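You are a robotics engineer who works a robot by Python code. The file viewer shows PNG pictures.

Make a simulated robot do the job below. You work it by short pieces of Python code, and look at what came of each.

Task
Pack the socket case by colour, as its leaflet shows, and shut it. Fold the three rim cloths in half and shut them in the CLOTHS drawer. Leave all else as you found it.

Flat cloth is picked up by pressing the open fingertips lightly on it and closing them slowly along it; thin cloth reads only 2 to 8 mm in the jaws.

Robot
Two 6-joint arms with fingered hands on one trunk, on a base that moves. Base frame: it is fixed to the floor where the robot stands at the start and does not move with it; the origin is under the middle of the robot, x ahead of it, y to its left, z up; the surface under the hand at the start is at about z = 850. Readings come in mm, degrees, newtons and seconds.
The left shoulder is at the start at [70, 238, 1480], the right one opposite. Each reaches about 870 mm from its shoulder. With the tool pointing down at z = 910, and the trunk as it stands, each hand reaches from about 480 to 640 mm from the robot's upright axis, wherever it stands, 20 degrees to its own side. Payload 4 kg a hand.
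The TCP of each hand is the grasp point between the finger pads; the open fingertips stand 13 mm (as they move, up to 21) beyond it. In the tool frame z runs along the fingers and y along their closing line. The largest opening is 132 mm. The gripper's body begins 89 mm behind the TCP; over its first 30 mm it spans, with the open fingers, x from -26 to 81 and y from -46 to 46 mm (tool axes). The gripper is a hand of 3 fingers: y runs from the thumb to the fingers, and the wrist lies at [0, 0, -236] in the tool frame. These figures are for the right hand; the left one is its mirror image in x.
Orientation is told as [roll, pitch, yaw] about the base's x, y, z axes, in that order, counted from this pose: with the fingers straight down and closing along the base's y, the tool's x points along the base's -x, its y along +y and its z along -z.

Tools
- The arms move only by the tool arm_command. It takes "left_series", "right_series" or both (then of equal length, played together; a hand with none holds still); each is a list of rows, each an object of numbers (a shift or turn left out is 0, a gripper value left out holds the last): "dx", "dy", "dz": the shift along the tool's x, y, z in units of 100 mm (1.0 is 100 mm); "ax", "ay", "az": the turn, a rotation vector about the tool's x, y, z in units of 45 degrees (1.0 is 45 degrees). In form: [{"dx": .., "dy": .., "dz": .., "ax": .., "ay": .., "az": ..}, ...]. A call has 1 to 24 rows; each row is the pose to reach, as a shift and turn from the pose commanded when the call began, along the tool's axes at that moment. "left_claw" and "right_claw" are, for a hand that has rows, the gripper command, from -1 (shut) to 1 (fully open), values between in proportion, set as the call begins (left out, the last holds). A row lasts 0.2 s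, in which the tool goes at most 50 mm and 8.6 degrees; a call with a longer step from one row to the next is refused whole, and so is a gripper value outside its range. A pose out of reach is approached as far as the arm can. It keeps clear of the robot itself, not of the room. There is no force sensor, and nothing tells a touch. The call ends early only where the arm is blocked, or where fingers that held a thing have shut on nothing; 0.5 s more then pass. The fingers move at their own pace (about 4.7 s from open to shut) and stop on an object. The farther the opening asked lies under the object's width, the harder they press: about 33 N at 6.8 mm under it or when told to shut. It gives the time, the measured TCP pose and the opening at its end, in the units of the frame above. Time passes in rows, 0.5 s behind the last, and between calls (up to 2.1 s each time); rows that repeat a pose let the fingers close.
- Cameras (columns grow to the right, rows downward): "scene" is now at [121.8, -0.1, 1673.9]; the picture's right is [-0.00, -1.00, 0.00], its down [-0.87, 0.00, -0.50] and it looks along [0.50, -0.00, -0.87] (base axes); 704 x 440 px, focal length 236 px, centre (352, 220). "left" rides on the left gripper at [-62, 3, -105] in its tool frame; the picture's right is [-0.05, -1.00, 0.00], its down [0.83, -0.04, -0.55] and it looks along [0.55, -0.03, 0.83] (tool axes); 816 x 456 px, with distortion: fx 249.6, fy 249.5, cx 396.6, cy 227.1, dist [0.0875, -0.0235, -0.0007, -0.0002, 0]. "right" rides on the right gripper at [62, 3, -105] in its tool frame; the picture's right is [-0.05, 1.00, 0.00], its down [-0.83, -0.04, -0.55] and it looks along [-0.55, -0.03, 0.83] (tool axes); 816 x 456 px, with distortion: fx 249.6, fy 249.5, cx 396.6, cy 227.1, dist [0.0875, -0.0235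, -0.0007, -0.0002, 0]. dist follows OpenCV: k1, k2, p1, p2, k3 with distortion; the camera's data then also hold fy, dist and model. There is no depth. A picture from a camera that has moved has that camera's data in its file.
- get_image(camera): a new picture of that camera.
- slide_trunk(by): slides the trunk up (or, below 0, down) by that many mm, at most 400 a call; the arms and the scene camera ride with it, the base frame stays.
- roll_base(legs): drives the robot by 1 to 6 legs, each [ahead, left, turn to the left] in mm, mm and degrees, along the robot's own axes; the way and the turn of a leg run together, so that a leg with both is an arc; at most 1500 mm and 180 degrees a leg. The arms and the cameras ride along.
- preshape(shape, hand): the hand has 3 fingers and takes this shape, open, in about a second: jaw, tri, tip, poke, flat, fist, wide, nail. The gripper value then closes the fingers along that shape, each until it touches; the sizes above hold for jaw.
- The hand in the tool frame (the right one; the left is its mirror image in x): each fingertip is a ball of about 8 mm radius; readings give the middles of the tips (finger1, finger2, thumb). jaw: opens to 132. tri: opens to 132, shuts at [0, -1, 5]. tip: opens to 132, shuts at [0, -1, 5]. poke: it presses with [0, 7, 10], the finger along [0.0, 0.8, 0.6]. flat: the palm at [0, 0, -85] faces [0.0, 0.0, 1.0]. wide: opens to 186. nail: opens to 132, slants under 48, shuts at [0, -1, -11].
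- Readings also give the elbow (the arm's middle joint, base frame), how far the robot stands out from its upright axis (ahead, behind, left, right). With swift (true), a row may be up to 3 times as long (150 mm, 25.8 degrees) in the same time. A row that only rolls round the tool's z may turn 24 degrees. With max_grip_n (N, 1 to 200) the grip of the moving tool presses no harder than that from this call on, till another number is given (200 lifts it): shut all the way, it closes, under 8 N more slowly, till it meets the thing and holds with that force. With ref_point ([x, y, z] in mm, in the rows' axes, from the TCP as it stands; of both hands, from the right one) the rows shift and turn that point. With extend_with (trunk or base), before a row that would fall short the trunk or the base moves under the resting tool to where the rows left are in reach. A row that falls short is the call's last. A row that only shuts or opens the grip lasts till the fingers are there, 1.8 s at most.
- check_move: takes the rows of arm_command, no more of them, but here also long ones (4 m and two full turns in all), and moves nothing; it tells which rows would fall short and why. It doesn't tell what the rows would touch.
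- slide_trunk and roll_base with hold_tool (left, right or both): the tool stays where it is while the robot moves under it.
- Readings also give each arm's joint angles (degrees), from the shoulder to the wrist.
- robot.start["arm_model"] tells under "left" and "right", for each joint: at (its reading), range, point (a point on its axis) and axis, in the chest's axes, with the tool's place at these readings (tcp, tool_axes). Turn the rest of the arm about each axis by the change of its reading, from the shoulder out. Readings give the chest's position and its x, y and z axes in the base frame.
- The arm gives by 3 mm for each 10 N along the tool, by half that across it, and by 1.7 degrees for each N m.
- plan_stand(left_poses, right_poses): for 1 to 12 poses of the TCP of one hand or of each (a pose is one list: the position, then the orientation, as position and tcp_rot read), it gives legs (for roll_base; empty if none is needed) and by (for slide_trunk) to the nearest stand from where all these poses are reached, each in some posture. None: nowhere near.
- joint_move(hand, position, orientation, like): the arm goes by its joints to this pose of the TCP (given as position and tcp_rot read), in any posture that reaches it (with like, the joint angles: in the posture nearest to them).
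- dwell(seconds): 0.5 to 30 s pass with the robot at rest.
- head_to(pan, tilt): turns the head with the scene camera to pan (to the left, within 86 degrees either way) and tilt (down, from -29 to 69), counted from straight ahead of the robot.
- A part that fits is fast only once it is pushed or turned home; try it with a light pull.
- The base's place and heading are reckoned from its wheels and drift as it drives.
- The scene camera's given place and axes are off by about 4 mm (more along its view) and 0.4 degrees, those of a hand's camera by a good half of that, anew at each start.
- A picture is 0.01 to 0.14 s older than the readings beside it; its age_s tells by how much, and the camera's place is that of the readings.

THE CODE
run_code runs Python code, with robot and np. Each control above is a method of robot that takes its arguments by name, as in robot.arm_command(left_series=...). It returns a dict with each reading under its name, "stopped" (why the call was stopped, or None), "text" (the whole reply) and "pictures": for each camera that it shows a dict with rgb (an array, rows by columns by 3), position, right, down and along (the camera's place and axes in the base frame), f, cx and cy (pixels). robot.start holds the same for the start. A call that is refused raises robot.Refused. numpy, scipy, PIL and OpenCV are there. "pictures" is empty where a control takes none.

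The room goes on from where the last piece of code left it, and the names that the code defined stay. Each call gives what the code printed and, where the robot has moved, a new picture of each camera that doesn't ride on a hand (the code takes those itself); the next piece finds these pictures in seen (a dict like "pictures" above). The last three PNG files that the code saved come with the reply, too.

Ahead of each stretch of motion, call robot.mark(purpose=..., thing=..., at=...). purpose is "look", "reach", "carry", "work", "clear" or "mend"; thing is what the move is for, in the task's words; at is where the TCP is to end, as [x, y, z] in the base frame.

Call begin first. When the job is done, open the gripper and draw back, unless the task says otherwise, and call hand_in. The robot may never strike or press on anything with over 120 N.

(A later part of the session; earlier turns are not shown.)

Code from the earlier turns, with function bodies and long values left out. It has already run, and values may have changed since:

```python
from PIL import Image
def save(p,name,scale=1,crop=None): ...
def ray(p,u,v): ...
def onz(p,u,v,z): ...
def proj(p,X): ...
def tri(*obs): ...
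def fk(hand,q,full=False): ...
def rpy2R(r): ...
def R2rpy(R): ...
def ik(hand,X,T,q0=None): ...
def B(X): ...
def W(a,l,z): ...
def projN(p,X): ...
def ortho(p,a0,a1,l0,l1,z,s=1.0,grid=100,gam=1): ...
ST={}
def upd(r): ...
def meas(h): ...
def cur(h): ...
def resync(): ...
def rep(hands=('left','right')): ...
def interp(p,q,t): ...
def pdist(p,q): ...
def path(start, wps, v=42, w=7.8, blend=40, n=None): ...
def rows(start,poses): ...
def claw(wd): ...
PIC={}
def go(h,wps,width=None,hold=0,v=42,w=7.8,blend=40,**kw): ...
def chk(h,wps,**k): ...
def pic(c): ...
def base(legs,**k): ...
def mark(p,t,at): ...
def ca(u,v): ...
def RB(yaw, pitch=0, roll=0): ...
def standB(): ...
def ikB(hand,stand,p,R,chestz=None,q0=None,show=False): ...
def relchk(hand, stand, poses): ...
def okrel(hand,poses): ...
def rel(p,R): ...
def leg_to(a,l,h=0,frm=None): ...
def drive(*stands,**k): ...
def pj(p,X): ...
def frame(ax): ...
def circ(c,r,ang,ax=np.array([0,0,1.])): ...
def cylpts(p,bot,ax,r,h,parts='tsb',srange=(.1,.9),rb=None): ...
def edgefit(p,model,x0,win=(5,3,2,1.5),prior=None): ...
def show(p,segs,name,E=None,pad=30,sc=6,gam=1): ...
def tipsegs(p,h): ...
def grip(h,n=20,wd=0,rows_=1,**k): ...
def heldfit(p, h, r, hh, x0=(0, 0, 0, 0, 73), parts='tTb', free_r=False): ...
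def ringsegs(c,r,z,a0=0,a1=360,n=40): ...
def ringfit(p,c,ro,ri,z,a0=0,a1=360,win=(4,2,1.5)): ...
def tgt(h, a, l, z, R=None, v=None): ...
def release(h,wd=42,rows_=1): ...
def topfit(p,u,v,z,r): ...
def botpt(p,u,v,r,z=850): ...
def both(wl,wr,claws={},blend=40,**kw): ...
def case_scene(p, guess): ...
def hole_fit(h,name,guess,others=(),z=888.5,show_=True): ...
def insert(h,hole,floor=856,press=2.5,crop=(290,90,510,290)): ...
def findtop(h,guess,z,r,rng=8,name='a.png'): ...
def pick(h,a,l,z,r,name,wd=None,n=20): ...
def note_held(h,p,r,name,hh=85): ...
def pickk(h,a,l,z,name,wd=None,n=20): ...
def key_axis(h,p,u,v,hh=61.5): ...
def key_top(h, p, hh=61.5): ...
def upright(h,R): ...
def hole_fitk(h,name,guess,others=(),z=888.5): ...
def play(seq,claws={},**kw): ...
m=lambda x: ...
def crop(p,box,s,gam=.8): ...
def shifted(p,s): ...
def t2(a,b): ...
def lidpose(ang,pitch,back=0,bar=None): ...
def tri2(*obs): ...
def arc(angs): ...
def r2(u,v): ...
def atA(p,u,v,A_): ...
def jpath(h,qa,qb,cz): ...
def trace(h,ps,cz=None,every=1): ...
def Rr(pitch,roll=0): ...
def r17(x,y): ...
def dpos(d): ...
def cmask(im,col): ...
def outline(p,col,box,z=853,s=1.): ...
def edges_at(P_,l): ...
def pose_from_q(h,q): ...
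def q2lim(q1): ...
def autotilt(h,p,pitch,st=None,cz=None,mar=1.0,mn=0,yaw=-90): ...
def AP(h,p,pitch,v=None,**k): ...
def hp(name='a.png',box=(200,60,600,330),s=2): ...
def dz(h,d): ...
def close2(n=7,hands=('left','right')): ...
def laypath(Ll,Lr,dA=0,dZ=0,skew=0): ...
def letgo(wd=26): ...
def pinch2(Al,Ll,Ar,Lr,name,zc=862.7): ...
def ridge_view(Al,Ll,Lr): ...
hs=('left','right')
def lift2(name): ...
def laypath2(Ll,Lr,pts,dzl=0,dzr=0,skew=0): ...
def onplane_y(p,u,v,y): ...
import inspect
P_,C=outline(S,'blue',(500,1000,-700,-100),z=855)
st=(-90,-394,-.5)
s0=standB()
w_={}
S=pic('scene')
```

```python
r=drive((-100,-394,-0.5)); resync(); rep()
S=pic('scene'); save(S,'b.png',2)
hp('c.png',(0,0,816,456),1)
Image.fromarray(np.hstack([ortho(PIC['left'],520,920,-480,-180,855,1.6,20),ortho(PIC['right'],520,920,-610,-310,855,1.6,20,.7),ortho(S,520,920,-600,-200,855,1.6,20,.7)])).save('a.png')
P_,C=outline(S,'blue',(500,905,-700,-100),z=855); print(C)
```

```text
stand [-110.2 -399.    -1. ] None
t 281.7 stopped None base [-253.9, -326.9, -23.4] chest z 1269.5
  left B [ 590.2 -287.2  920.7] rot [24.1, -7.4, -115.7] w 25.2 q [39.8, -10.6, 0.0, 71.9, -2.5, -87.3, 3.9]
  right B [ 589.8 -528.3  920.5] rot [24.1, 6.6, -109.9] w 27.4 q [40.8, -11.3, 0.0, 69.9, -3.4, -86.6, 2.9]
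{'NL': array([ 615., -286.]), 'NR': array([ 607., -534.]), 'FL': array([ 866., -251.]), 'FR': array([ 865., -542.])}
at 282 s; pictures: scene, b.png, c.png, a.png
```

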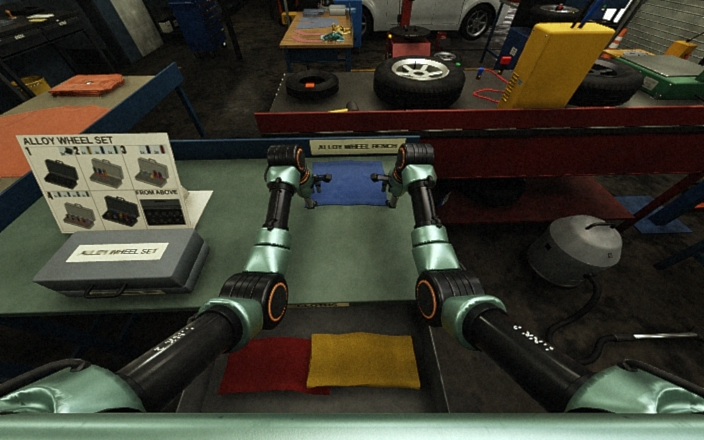

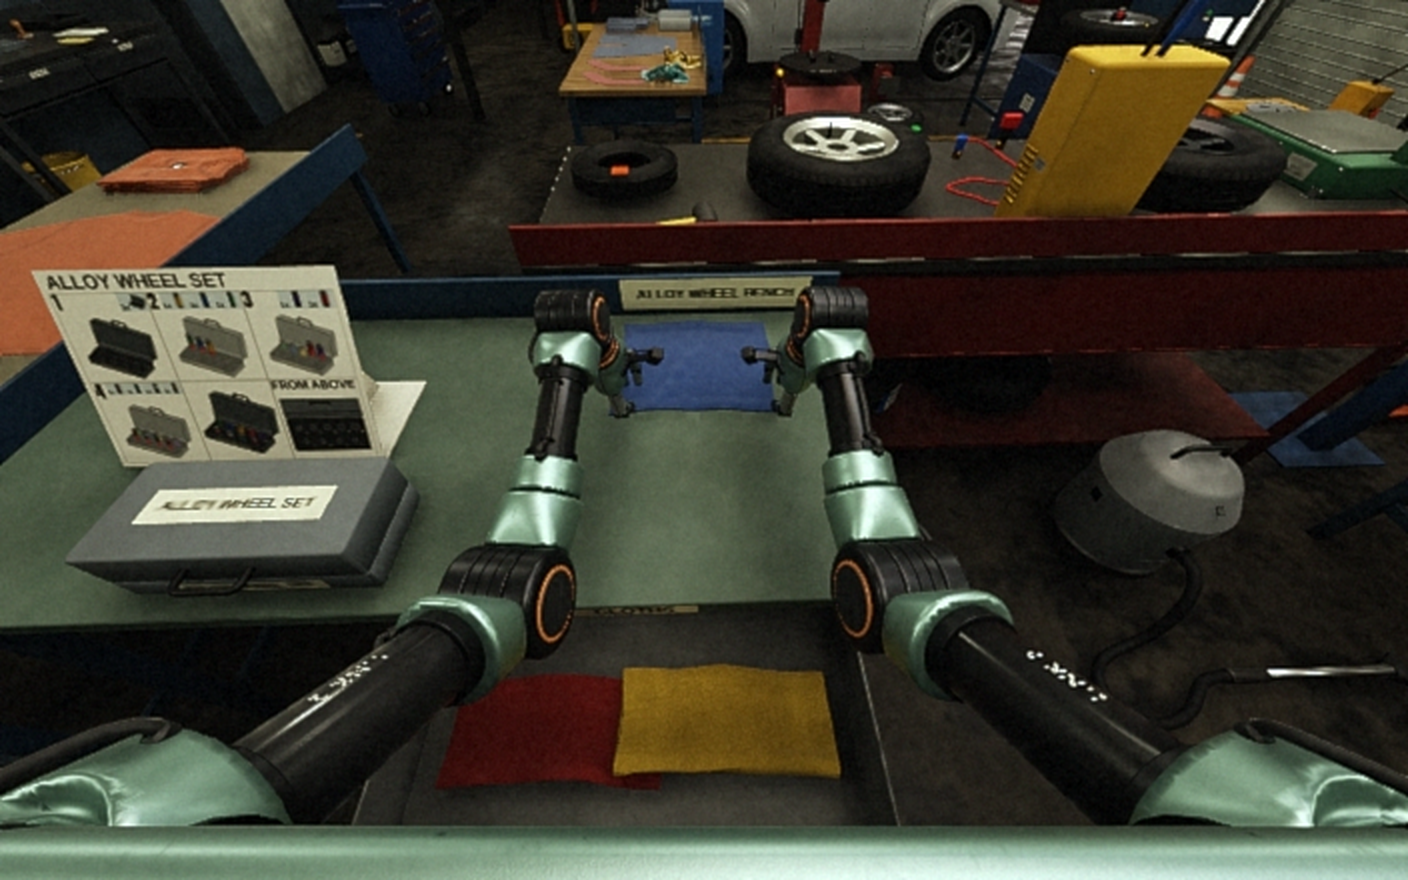

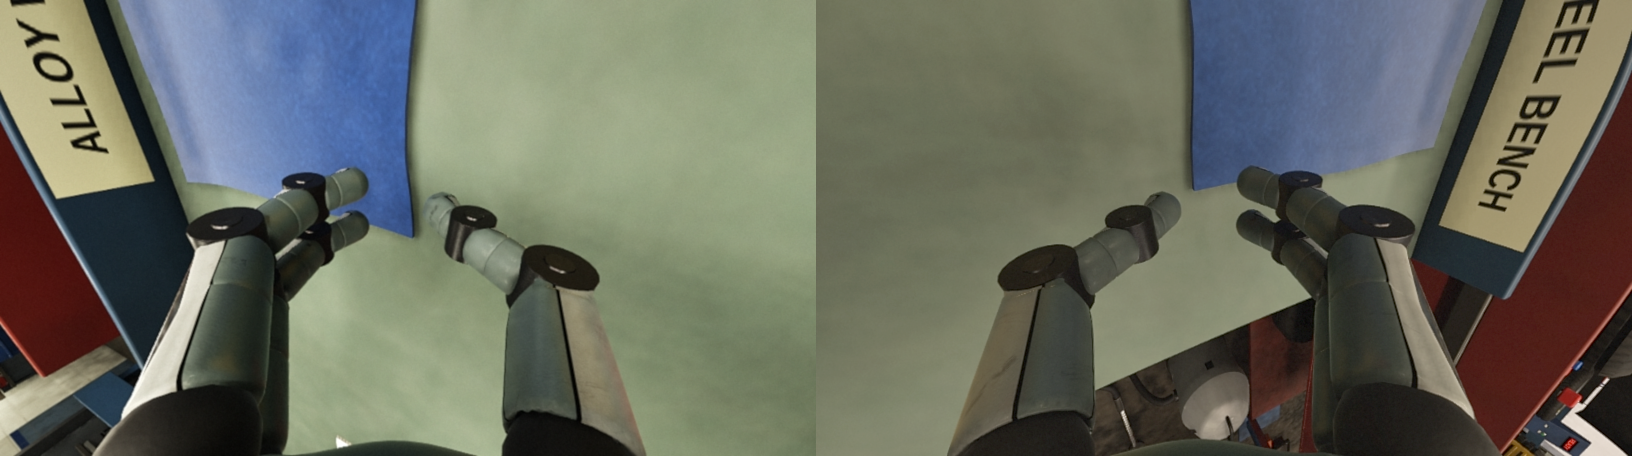

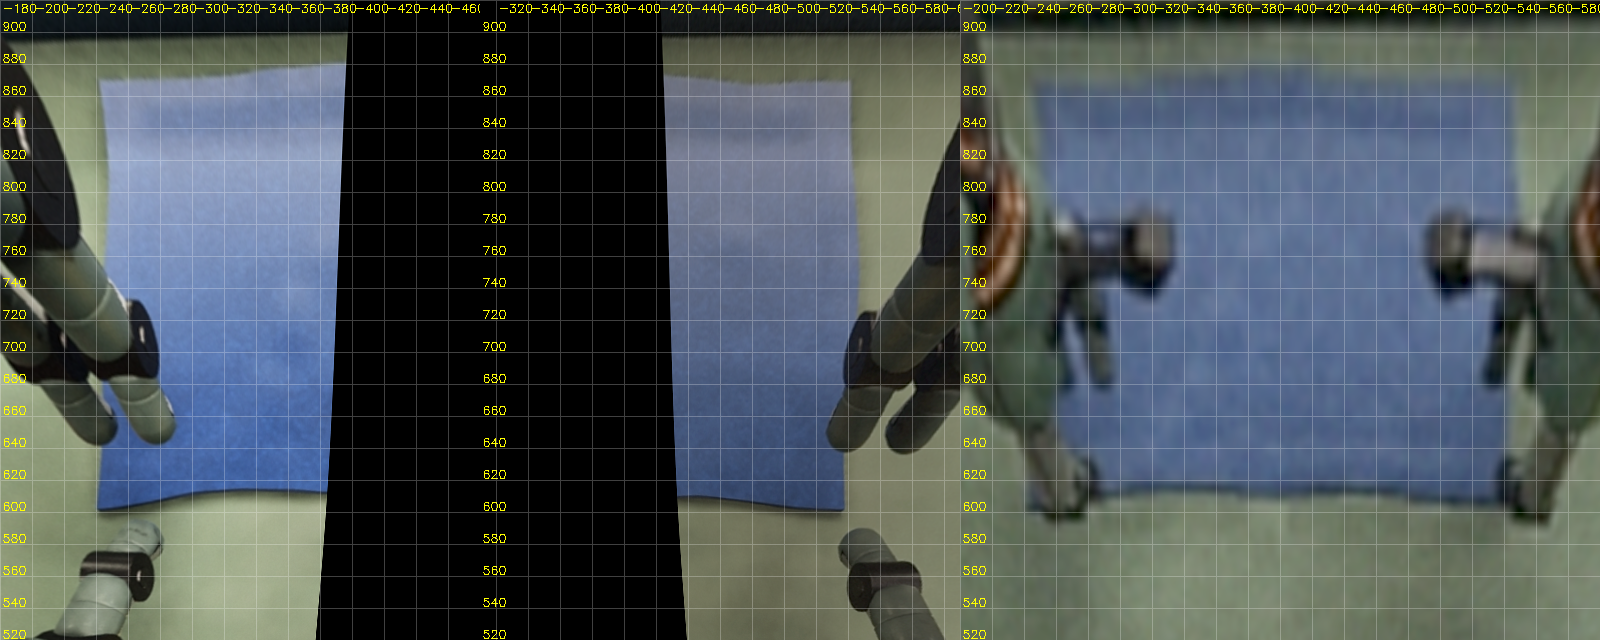

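```python
p=PIC['left']; P0,R0=meas('left')
def tl(u,v,x):
    o,d=ray(p,u,v); o=R0.T@(o-P0); d=R0.T@d; return np.round(o+d*(x-o[0])/d[0],1)
print('tip',tl(440,210,0)); print('dist cap',tl(476,217,-10),tl(476,217,-12)); print('mid cap',tl(562,266,-12),tl(562,266,-14))
print('cap ends',tl(453,216,-11),tl(497,221,-11),tl(475,206,-11),tl(475,229,-11))
print('mid ends',tl(524,259,-13),tl(599,274,-13))
Image.fromarray(crop(p,(380,160,640,330),5,.8)).save('a.png')
st=standB()
for h,L_ in(('left',-275),('right',-507)):
    sg=1 if h=='right' else -1
    for a,pt,t in[(645,22,8),(645,24,8),(645,26,8),(645,24,12),(645,20,14),(640,18,14)]:
        print((a,pt,t),end=' '); ikB(h,st,(a,L_,872),RB(-90,pt,sg*t),show=True)
```

```text
tip [  0.  -22.2   6.9]
dist cap [-10.  -32.4 -15.5] [-12.  -31.  -18.9]
mid cap [-12.  -49.6 -46. ] [-14.  -47.5 -48.3]
cap ends [-11.  -22.4 -17.2] [-11.  -39.3 -19.6] [-11.  -33.7  -7.8] [-11.  -28.9 -26.1]
mid ends [-13.  -38.5 -44.7] [-13.  -57.4 -49.8]
(645, 22, 8) left [ 645. -275.  872.] q [ 56.5  -6.6   0.   33.3   2.3 -67.4   3.8] err 0.0 elbow [ 244.1 -204.4 1119. ] wrist [ 557.2 -242.1 1089. ]
(645, 24, 8) left [ 645. -275.  872.] q [ 53.4  -6.8   0.   38.4   1.8 -67.5   3.6] err 0.0 elbow [ 235.6 -205.2 1104.3] wrist [ 549.7 -242.1 1085.8]
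(645, 26, 8) left [ 645. -275.  872.] q [ 50.8  -7.    0.   42.6   1.3 -67.1   3.3] err 0.0 elbow [ 227.7 -206.  1092.2] wrist [ 542.3 -242.1 1082.4]
(645, 24, 12) left [ 645. -275.  872.] q [ 53.3  -5.2   0.   38.4   7.6 -67.3   0.5] err 0.0 elbow [ 236.1 -196.3 1103.1] wrist [ 550.9 -225.9 1083.2]
(645, 20, 14) left [ 645. -275.  872.] q [ 60.2  -4.2   0.   26.1  11.5 -66.   -1. ] err 0.0 elbow [ 254.7 -190.9 1137.1] wrist [ 566.5 -217.9 1087.5]
(640, 18, 14) left [ 640. -275.  872.] q [ 61.7  -4.1   0.   23.6  11.6 -67.   -0.7] err 0.0 elbow [ 258.2 -190.8 1145. ] wrist [ 569.  -217.9 1090.1]
(645, 22, 8) right [ 645. -507.  872.] q [ 63.3  -9.9   0.   19.7   1.  -60.6   5.1] err 0.0 elbow [ 251.1 -587.6 1155. ] wrist [ 557.3 -539.9 1089. ]
(645, 24, 8) right [ 645. -507.  872.] q [ 58.1 -10.2   0.   29.   -0.1 -62.9   4.8] err 0.0 elbow [ 239.2 -585.9 1128.8] wrist [ 549.7 -539.9 1085.8]
(645, 26, 8) right [ 645. -507.  872.] q [ 54.7 -10.4   0.   34.8  -0.8 -63.3   4.5] err 0.0 elbow [ 230.1 -584.5 1112.2] wrist [ 542.3 -539.9 1082.4]
(645, 24, 12) right [ 645. -507.  872.] q [ 57.8  -8.7   0.   29.5   5.8 -62.9   1.3] err 0.0 elbow [ 239.3 -594.4 1126.2] wrist [ 550.9 -556.1 1083.2]
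(645, 20, 14) right [ 645. -507.  872.] q [ 67.9  -7.6   0.   10.7  10.9 -57.8  -1. ] err 3.4 elbow [ 260.9 -600.8 1178.2] wrist [ 562.4 -564.5 1087.9]
(640, 18, 14) right [ 640. -507.  872.] q [ 68.2  -7.6   0.   10.7  10.8 -59.9  -0.5] err 4.8 elbow [ 261.3 -600.9 1179.6] wrist [ 563.3 -564.6 1090.7]
at 282 s; pictures: a.png
```

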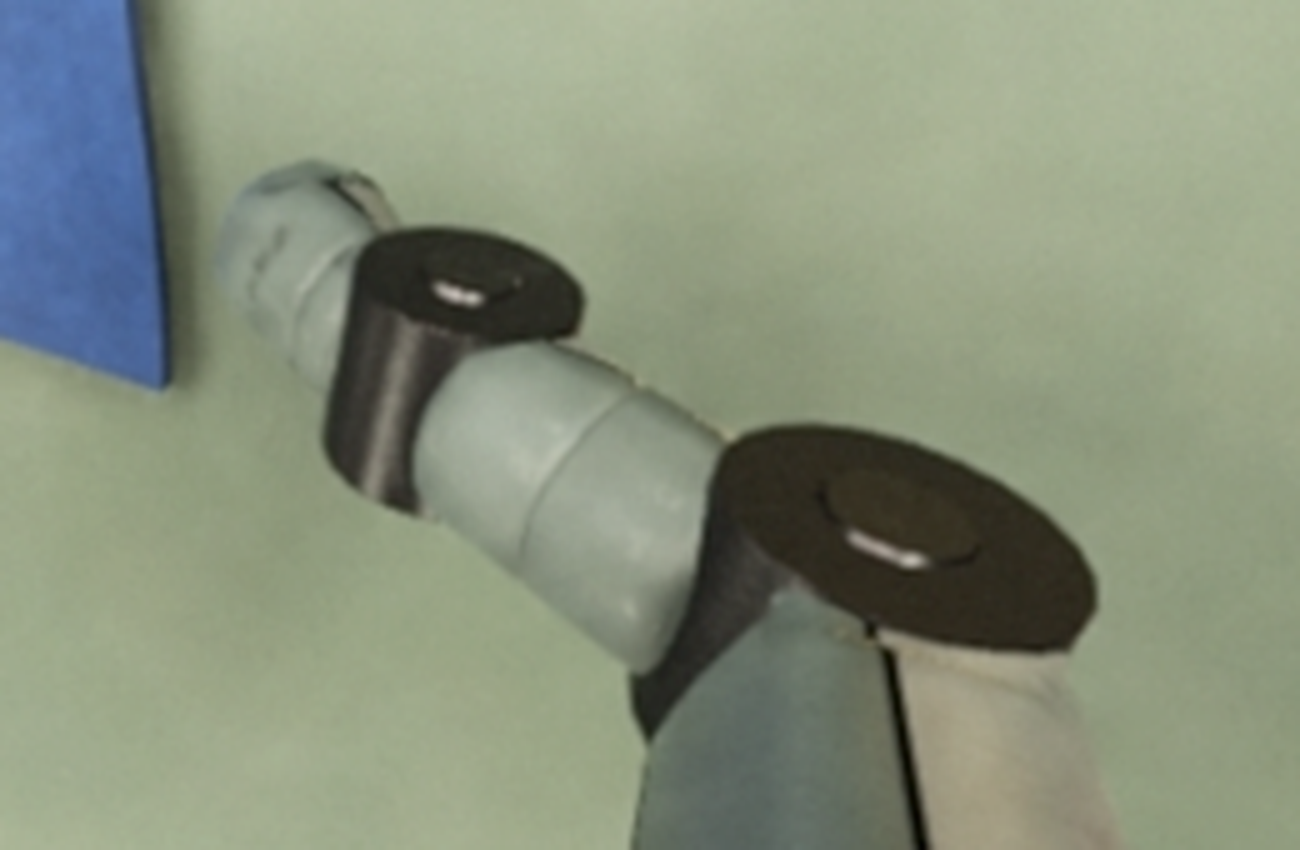

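```python
def TH(h,a,l,z,pitch,v=None,mn=8,mar=1.6):
    th=np.array(ST[h+'_fingertips'][2],float); th=np.array([0,-22.,4.6])
    t=0
    R=RB(-90,pitch,0); p=W(a,l,z)-R@th
    t,q,e=autotilt(h,B(p),pitch,mar=mar,mn=mn)
    R=RB(-90,pitch,t); p=W(a,l,z)-R@th
    if e>1: print('unreach',h,a,e)
    return (p,R)+(() if v is None else (v,))
LB={'left':-274,'right':-506}
w_={h:[TH(h,629,LB[h],884,25,24),TH(h,629,LB[h],859.3,25,7)] for h in hs}
for h in hs: print(h,[B(w[0]) for w in w_[h]]); chk(h,w_[h])
mark("reach","blue rim cloth",w_['right'][-1][0])
both(w_['left'],w_['right'],blend=8); rep()
for h in hs:
    p,R=meas(h); print(h,'meas-cmd',B(p-cur(h)[0]),'thumb',B(p+R@np.array(ST[h+'_fingertips'][2])),ST[h+'_fingertips'])
hp('c.png')
Image.fromarray(np.hstack([ortho(PIC['left'],520,920,-400,-200,855,2,20),ortho(PIC['right'],520,920,-590,-390,855,2,20,.7)])).save('a.png')
```

```text
left [array([ 647. , -273.4,  897.4]), array([ 647. , -273.4,  872.7])]
every row is in reach
left fingertips at the last pose, as now bent (base frame): [[509.0, -519.0, 879.0], [519.0, -497.0, 875.0], [477.0, -493.0, 860.0]]
right [array([ 647. , -506.6,  897.4]), array([ 647. , -506.6,  872.7])]
every row is in reach
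right fingertips at the last pose, as now bent (base frame): [[430.0, -711.0, 878.0], [422.0, -734.0, 876.0], [389.0, -708.0, 860.0]]
t 283.6 stopped None base [-253.9, -326.9, -23.4] chest z 1269.7
  left B [ 647.  -272.9  875.1] rot [25.3, -7.3, -116.0] w 25.6 q [50.8, -6.8, 0.0, 43.8, 1.7, -69.1, 3.1]
  right B [ 646.8 -506.3  874.4] rot [25.1, 7.2, -109.2] w 26.6 q [54.9, -10.6, 0.0, 35.6, -1.0, -65.3, 4.9]
left meas-cmd [0.  0.4 2.4] thumb [ 630.1 -272.9  862.3] [[-12.3, 20.6, 4.6], [11.4, 20.9, 4.9], [0.6, -20.8, 4.4]]
right meas-cmd [-0.2  0.3  1.7] thumb [ 628.5 -505.5  861.1] [[11.8, 21.0, 6.1], [-11.9, 21.6, 4.7], [0.2, -22.2, 4.4]]
at 284 s; pictures: scene, c.png, a.png
```

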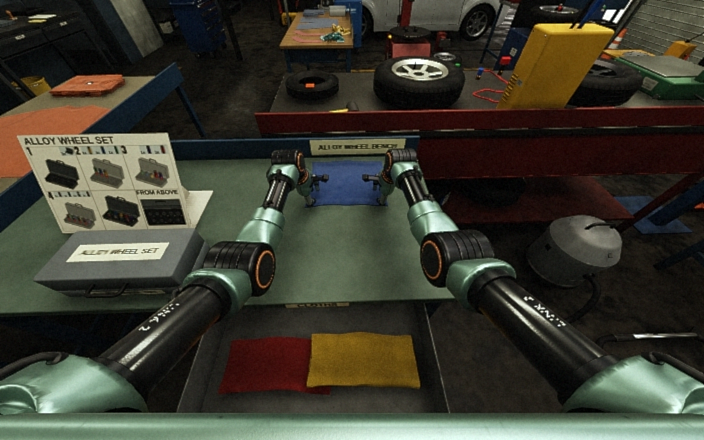

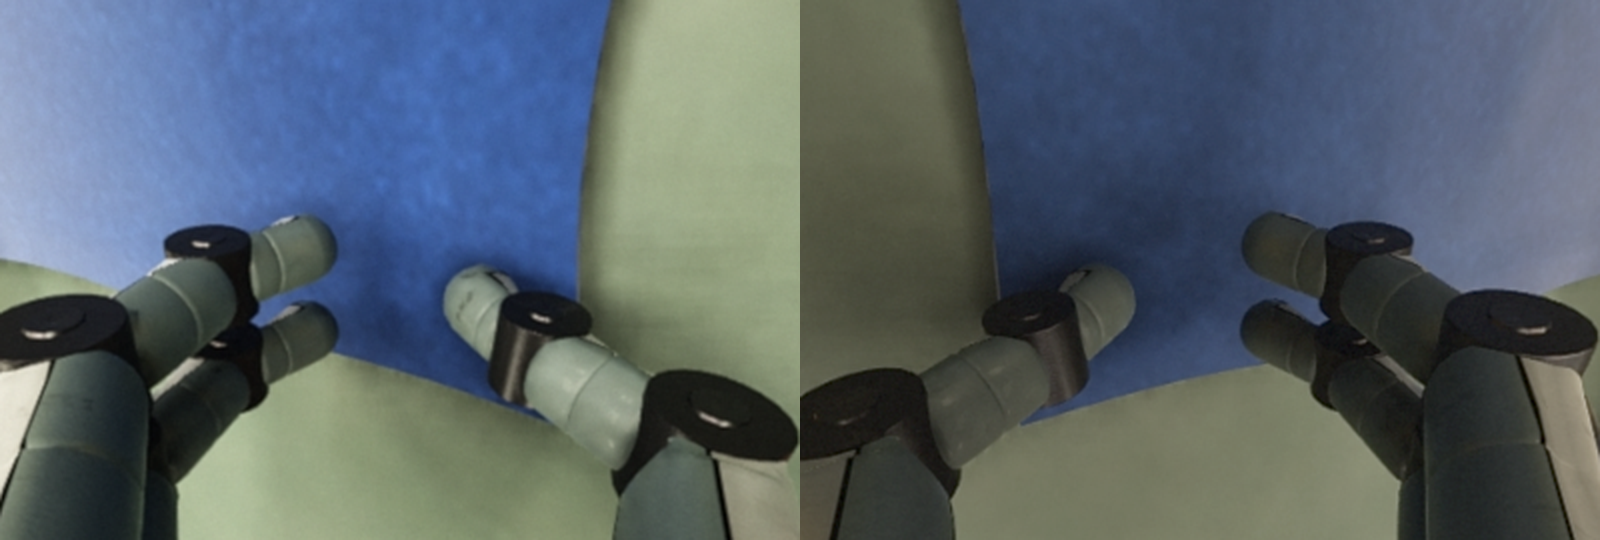

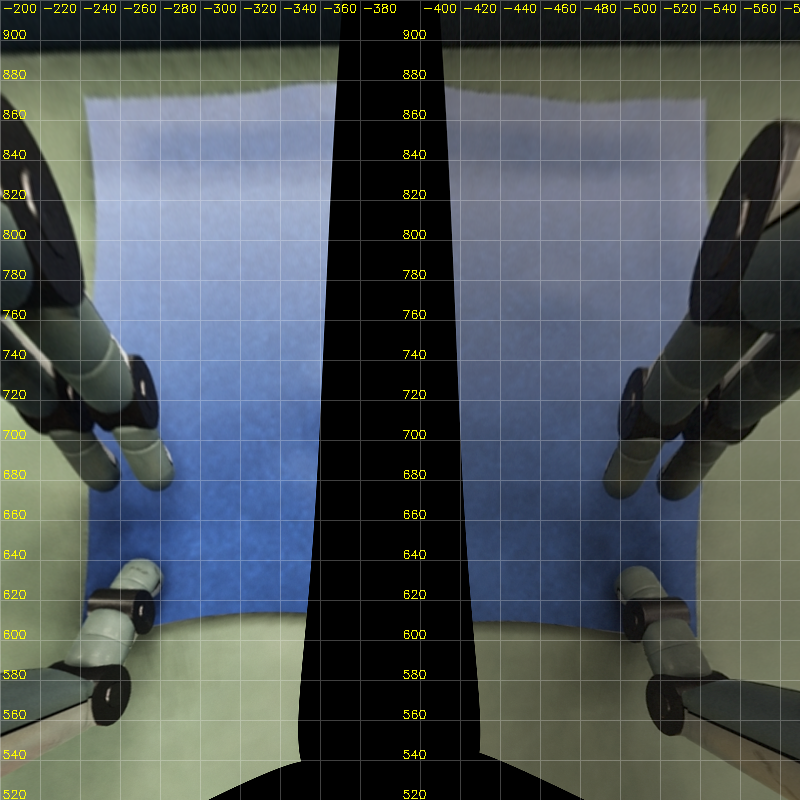

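```python
ZT={'left':859.6,'right':858.9}
def dragw(h,As):
    return [TH(h,a,LB[h],ZT[h],25-10*(629-a)/197.,13) for a in As]
mark("work","blue rim cloth",dragw('right',[432])[0][0])
w_={h:dragw(h,[604,579]) for h in hs}
both(w_['left'],w_['right'],blend=3); rep()
for h in hs:
    p,R=meas(h); print(h,'meas-cmd',B(p-cur(h)[0]),'thumb',B(p+R@np.array(ST[h+'_fingertips'][2])))
hp('c.png')
Image.fromarray(np.hstack([ortho(PIC['left'],520,920,-400,-200,855,2,20),ortho(PIC['right'],520,920,-590,-390,855,2,20,.7)])).save('a.png')
```

```text
off left dB [1.9 0.3 2.3] ang 0.4
off right dB [1.7 0.4 2.1] ang 0.4
t 285.1 stopped None base [-253.8, -326.9, -23.4] chest z 1269.6
  left B [ 599.5 -273.1  874.5] rot [23.0, -7.5, -115.6] w 24.8 q [40.2, -8.0, 0.0, 63.3, 0.2, -80.2, 3.3]
  right B [ 599.3 -506.3  873.6] rot [23.1, 8.2, -108.7] w 25.6 q [42.2, -11.8, 0.0, 58.9, -1.8, -77.9, 3.1]
left meas-cmd [1.9 0.3 2.3] thumb [ 582.  -273.1  862.3]
right meas-cmd [1.7 0.4 2.1] thumb [ 581.2 -505.5  861.8]
at 285 s; pictures: scene, c.png, a.png
```

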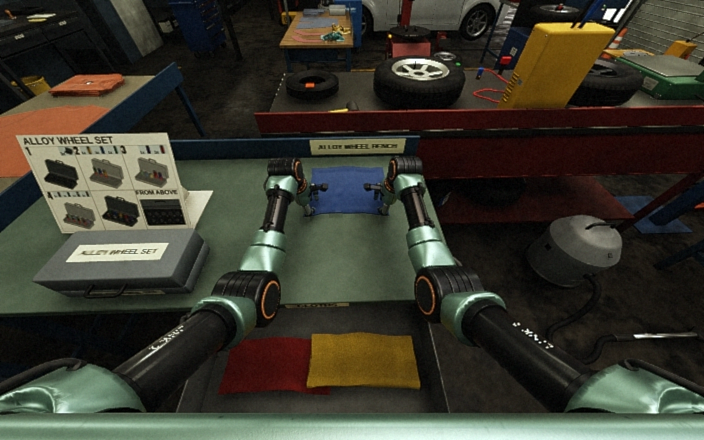

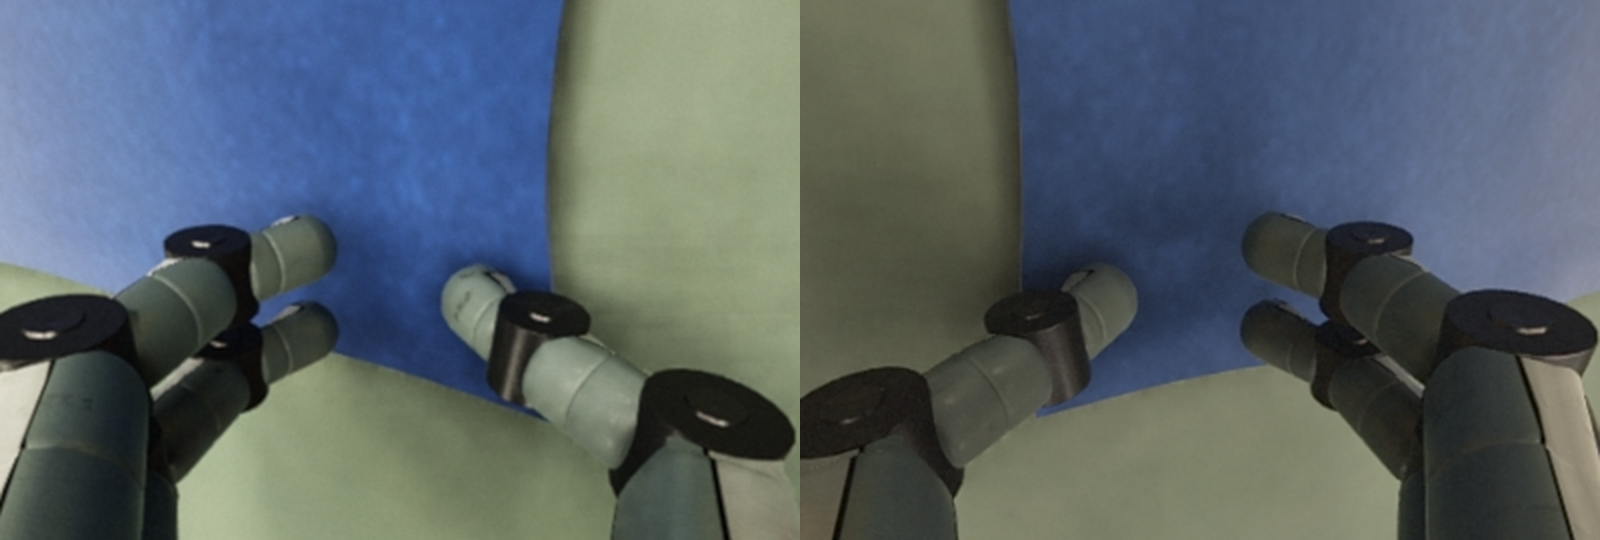

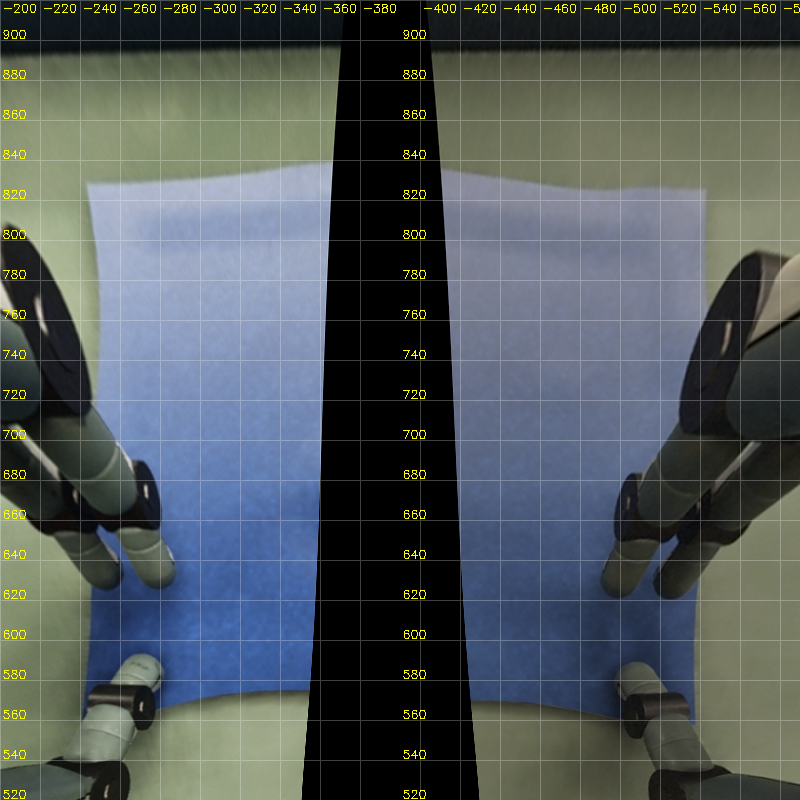

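```python
ZT={'left':860.1,'right':859.3}
def dragw(h,As,v=21):
    return [TH(h,a,LB[h],ZT[h],max(16,22.5-6.5*(579-a)/160.),v) for a in As]
w_={h:dragw(h,[547,515,483,451,419]) for h in hs}
for h in hs: chk(h,w_[h],blend=3)
mark("work","blue rim cloth",w_['right'][-1][0])
both(w_['left'],w_['right'],blend=3); rep()
for h in hs:
    p,R=meas(h); print(h,'meas-cmd',B(p-cur(h)[0]),'thumb',B(p+R@np.array(ST[h+'_fingertips'][2])))
hp('c.png')
Image.fromarray(np.hstack([ortho(PIC['left'],360,760,-400,-200,855,2,20),ortho(PIC['right'],360,760,-590,-390,855,2,20,.7)])).save('a.png')
S=pic('scene'); Image.fromarray(ortho(S,360,760,-600,-200,855,2,20,.7)).save('b.png')
```

```text
every row is in reach
left fingertips at the last pose, as now bent (base frame): [[317.0, -439.0, 875.0], [327.0, -419.0, 868.0], [284.0, -413.0, 861.0]]
every row is in reach
right fingertips at the last pose, as now bent (base frame): [[237.0, -632.0, 875.0], [230.0, -654.0, 866.0], [196.0, -628.0, 860.0]]
off left dB [1.3 0.2 2.3] ang 0.5
off right dB [1.9 0.3 2.5] ang 0.3
t 287.4 stopped None base [-253.8, -326.9, -23.4] chest z 1269.6
  left B [ 440.3 -272.5  872.7] rot [17.1, -15.4, -117.0] w 25.2 q [15.6, -7.6, 0.0, 102.1, 8.4, -100.7, 2.5]
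  right B [ 440.9 -507.6  871.9] rot [17.7, 22.8, -105.2] w 27.0 q [16.9, -7.9, 0.0, 98.1, 16.4, -98.7, 1.5]
left meas-cmd [1.3 0.2 2.3] thumb [ 420.7 -274.   863. ]
right meas-cmd [1.9 0.3 2.5] thumb [ 420.6 -506.2  861.8]
at 287 s; pictures: scene, c.png, a.png, b.png
```

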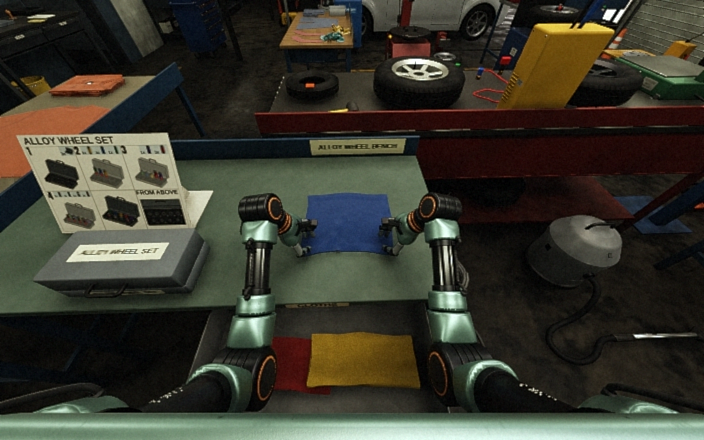

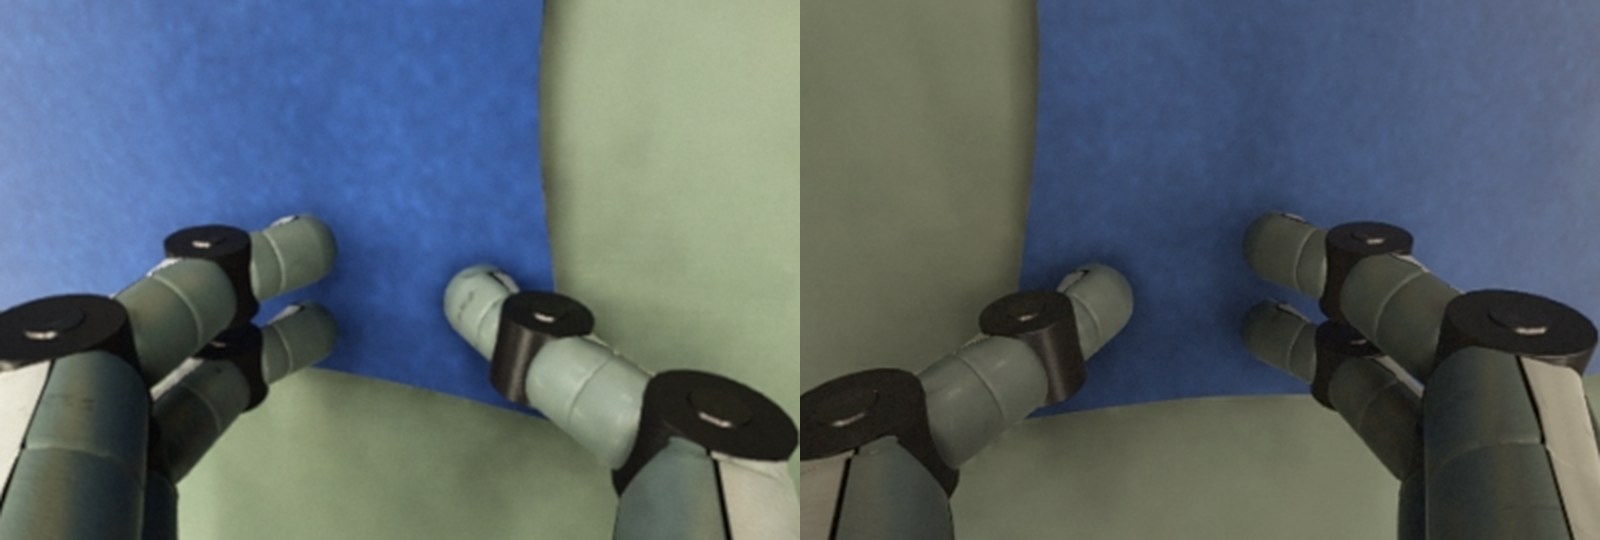

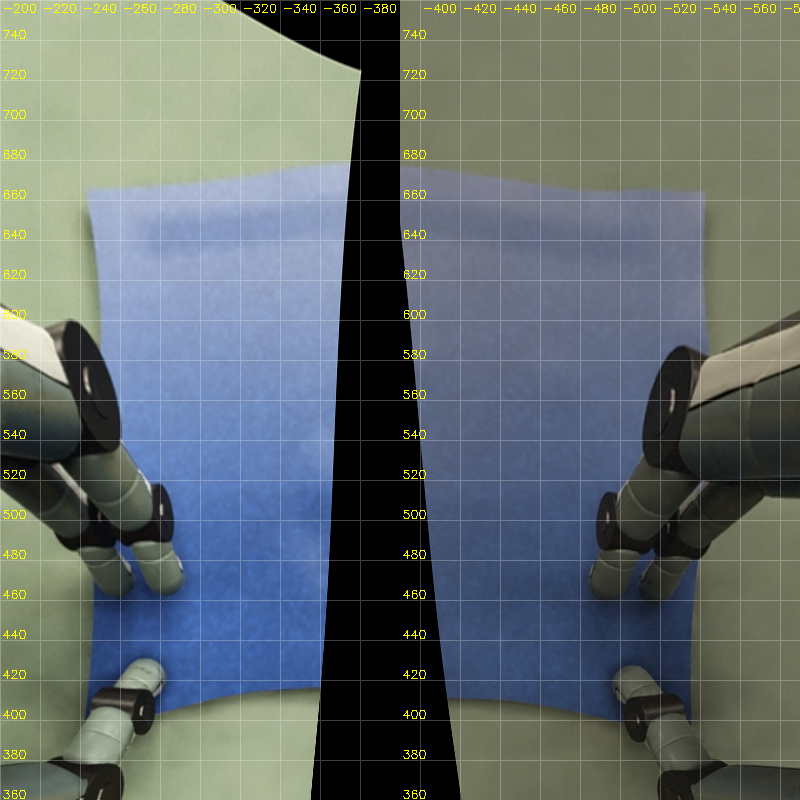

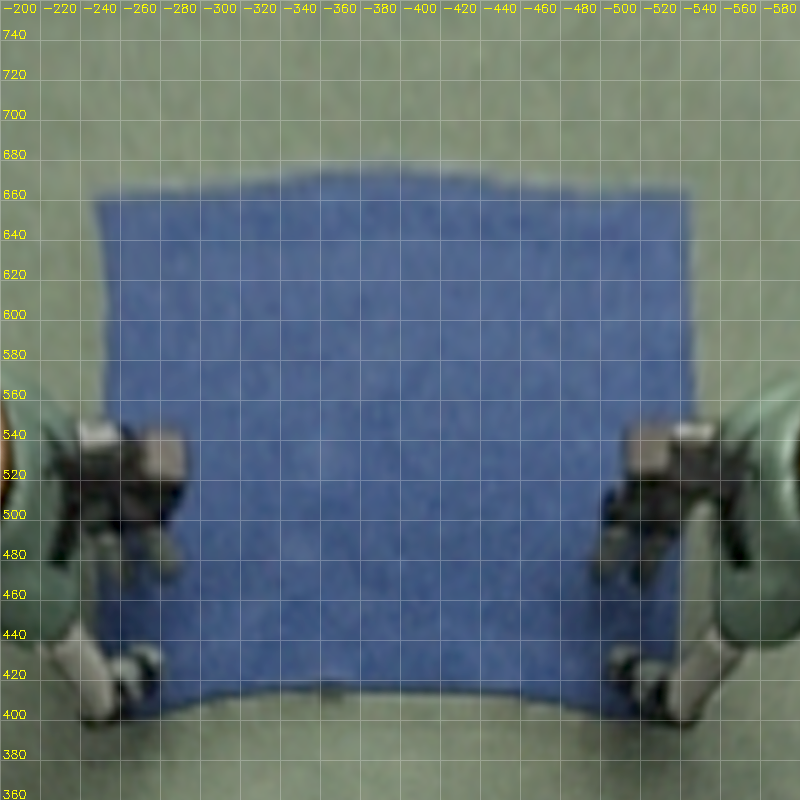

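```python
mark("reach","blue rim cloth",W(533,-520,863))
w_={}
for h,L_ in(('left',-275),('right',-520)):
    p,R=cur(h); b=B(p)
    w_[h]=[(W(b[0]+3,b[1],b[2]+22),R,14),AP(h,(485,(b[1]+L_)/2,912),8,28,mar=1.6),AP(h,(533,L_,902),0,22,mar=1.2)]
    print(h,[autotilt(h,B(w[0]),pt)[0] for w,pt in zip(w_[h],(16,8,0))]); chk(h,w_[h],blend=14)
both(w_['left'],w_['right'],claws={h:claw(46) for h in hs},blend=14,max_grip_n=25); rep()
hp('c.png')
Image.fromarray(np.hstack([ortho(PIC['left'],370,700,-380,-210,855,2.5,20),ortho(PIC['right'],370,700,-580,-410,855,2.5,20,.7)])).save('a.png')
S=pic('scene'); Image.fromarray(ortho(S,360,760,-600,-200,855,2,20,.7)).save('b.png')
```

```text
left [np.float64(-15.0), np.float64(-8.0), np.float64(-0.0)]
every row is in reach
left fingertips at the last pose, as now bent (base frame): [[403.0, -477.0, 897.0], [412.0, -454.0, 897.0], [368.0, -449.0, 898.0]]
right [np.float64(23.0), np.float64(15.0), np.float64(0.0)]
every row is in reach
right fingertips at the last pose, as now bent (base frame): [[319.0, -681.0, 896.0], [310.0, -703.0, 897.0], [275.0, -676.0, 898.0]]
t 289.3 stopped None base [-253.9, -326.9, -23.4] chest z 1269.5
  left B [ 533.2 -274.7  901.9] rot [-0.1, -0.1, -112.3] w 45.4 q [48.7, -11.3, 0.0, 56.4, -7.7, -105.4, 7.6]
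  right B [ 533.6 -519.5  902.3] rot [-0.3, -0.2, -112.3] w 45.4 q [51.2, -13.8, 0.0, 51.4, -9.0, -103.3, 7.7]
at 289 s; pictures: scene, c.png, a.png, b.png
```

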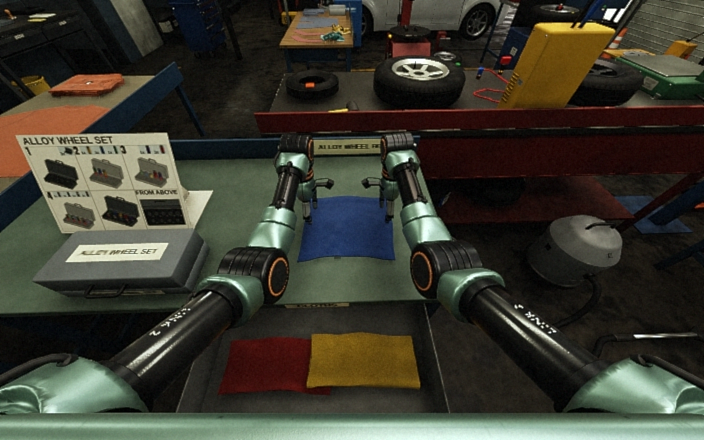

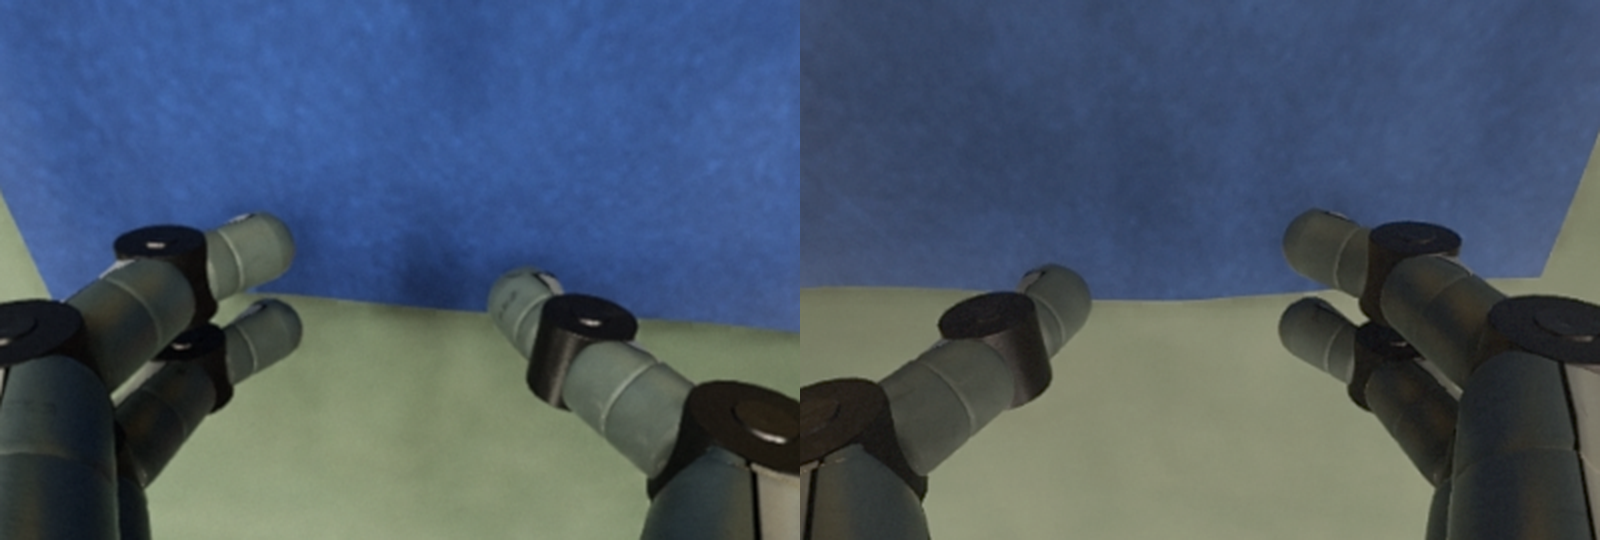

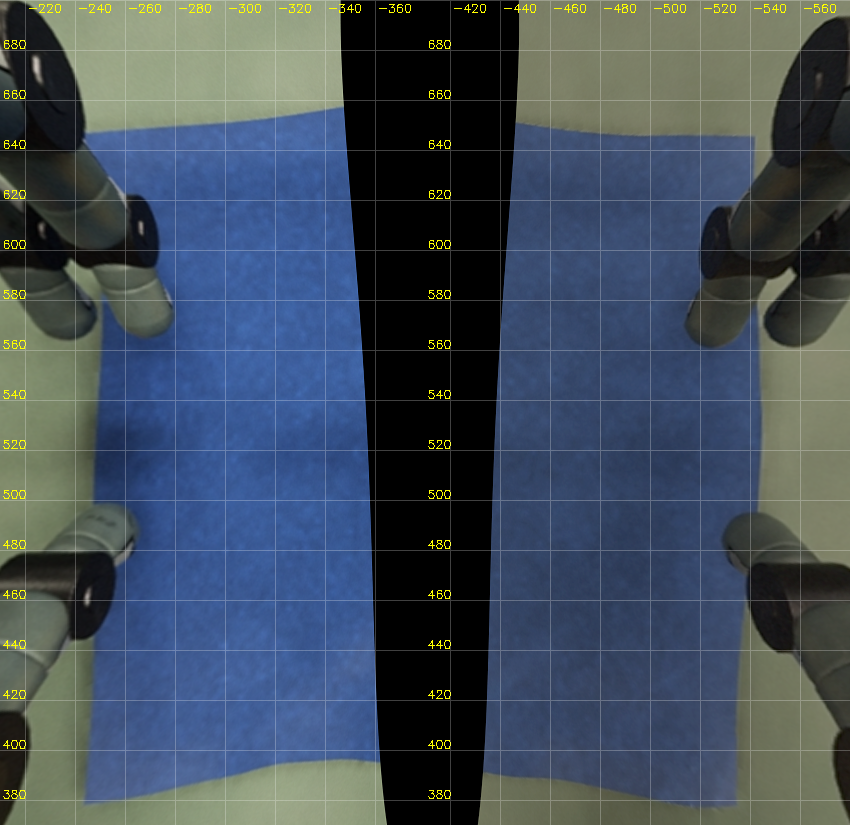

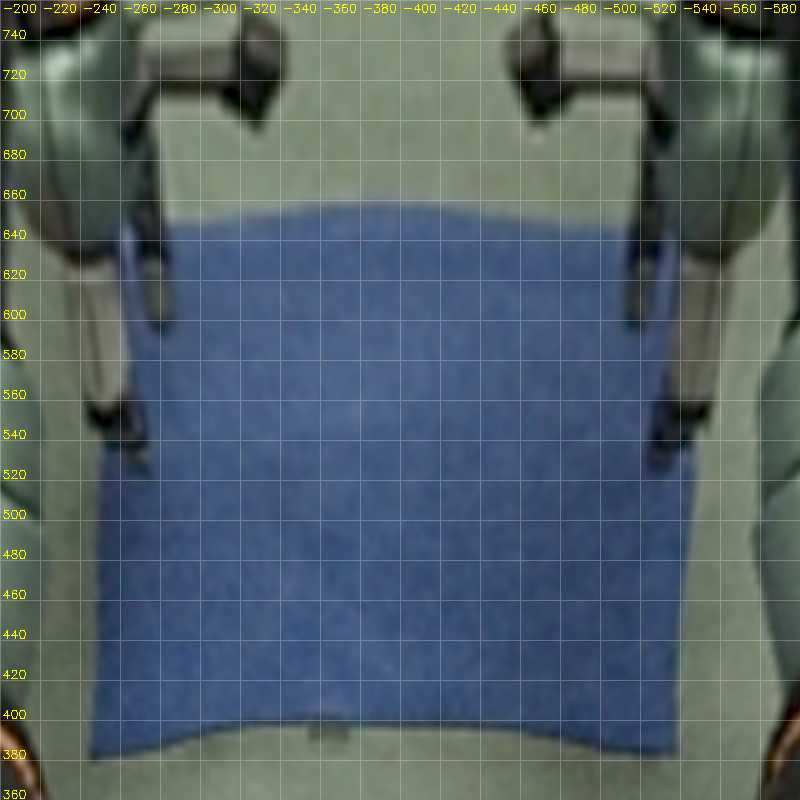

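```python
Al,Ll,Ar,Lr=515.5,-274,514,-519
mark("reach","blue rim cloth",W(Ar,Lr,863))
w_={}
for h,a,l in(('left',Al,Ll),('right',Ar,Lr)):
    print(h,autotilt(h,(a,l,864),-.5,mar=.6))
    w_[h]=[AP(h,(a,l,884),0,12,mar=.8),AP(h,(a,l,862.7),-.5,7,mar=.6)]
if max(abs(autotilt(h,(a,l,864),-.5,mar=.6)[0]) for h,a,l in(('left',Al,Ll),('right',Ar,Lr)))<=8:
    both(w_['left'],w_['right'],blend=4); rep()
    for h in hs: print(h,'meas-cmd',B(meas(h)[0]-cur(h)[0]),ST[h+'_fingertips'])
    ridge_view(Al,Ll,Lr)
```

```text
left (np.float64(-0.0), array([  45.1,  -11.2,    0. ,   55.5,   -8. , -101.5,    7.5]), np.float64(2.7159014528970623e-13))
right (np.float64(2.0), array([ 46.5, -13. ,   0. ,  52.5,  -6.9, -99.9,   7.3]), np.float64(1.9955348551395774e-13))
off left dB [ 0.4 -0.4  4.2] ang 0.4
off right dB [0.4 0.2 3.8] ang 0.5
t 290.9 stopped None base [-253.9, -326.9, -23.4] chest z 1269.8
  left B [ 515.9 -274.4  866.9] rot [-0.1, -0.2, -112.4] w 45.7 q [43.7, -11.4, 0.0, 58.6, -8.3, -102.7, 7.1]
  right B [ 514.4 -518.8  866.5] rot [0.0, 2.1, -112.3] w 45.7 q [45.0, -13.3, 0.0, 55.8, -7.5, -101.1, 6.9]
left meas-cmd [ 0.4 -0.4  4.2] [[-11.4, 31.1, 5.5], [11.6, 30.1, 4.9], [0.8, -32.3, 4.2]]
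right meas-cmd [0.4 0.2 3.8] [[11.3, 31.2, 4.9], [-12.1, 30.9, 5.0], [-0.2, -32.6, 4.4]]
at 291 s; pictures: scene, c.png, a.png
```

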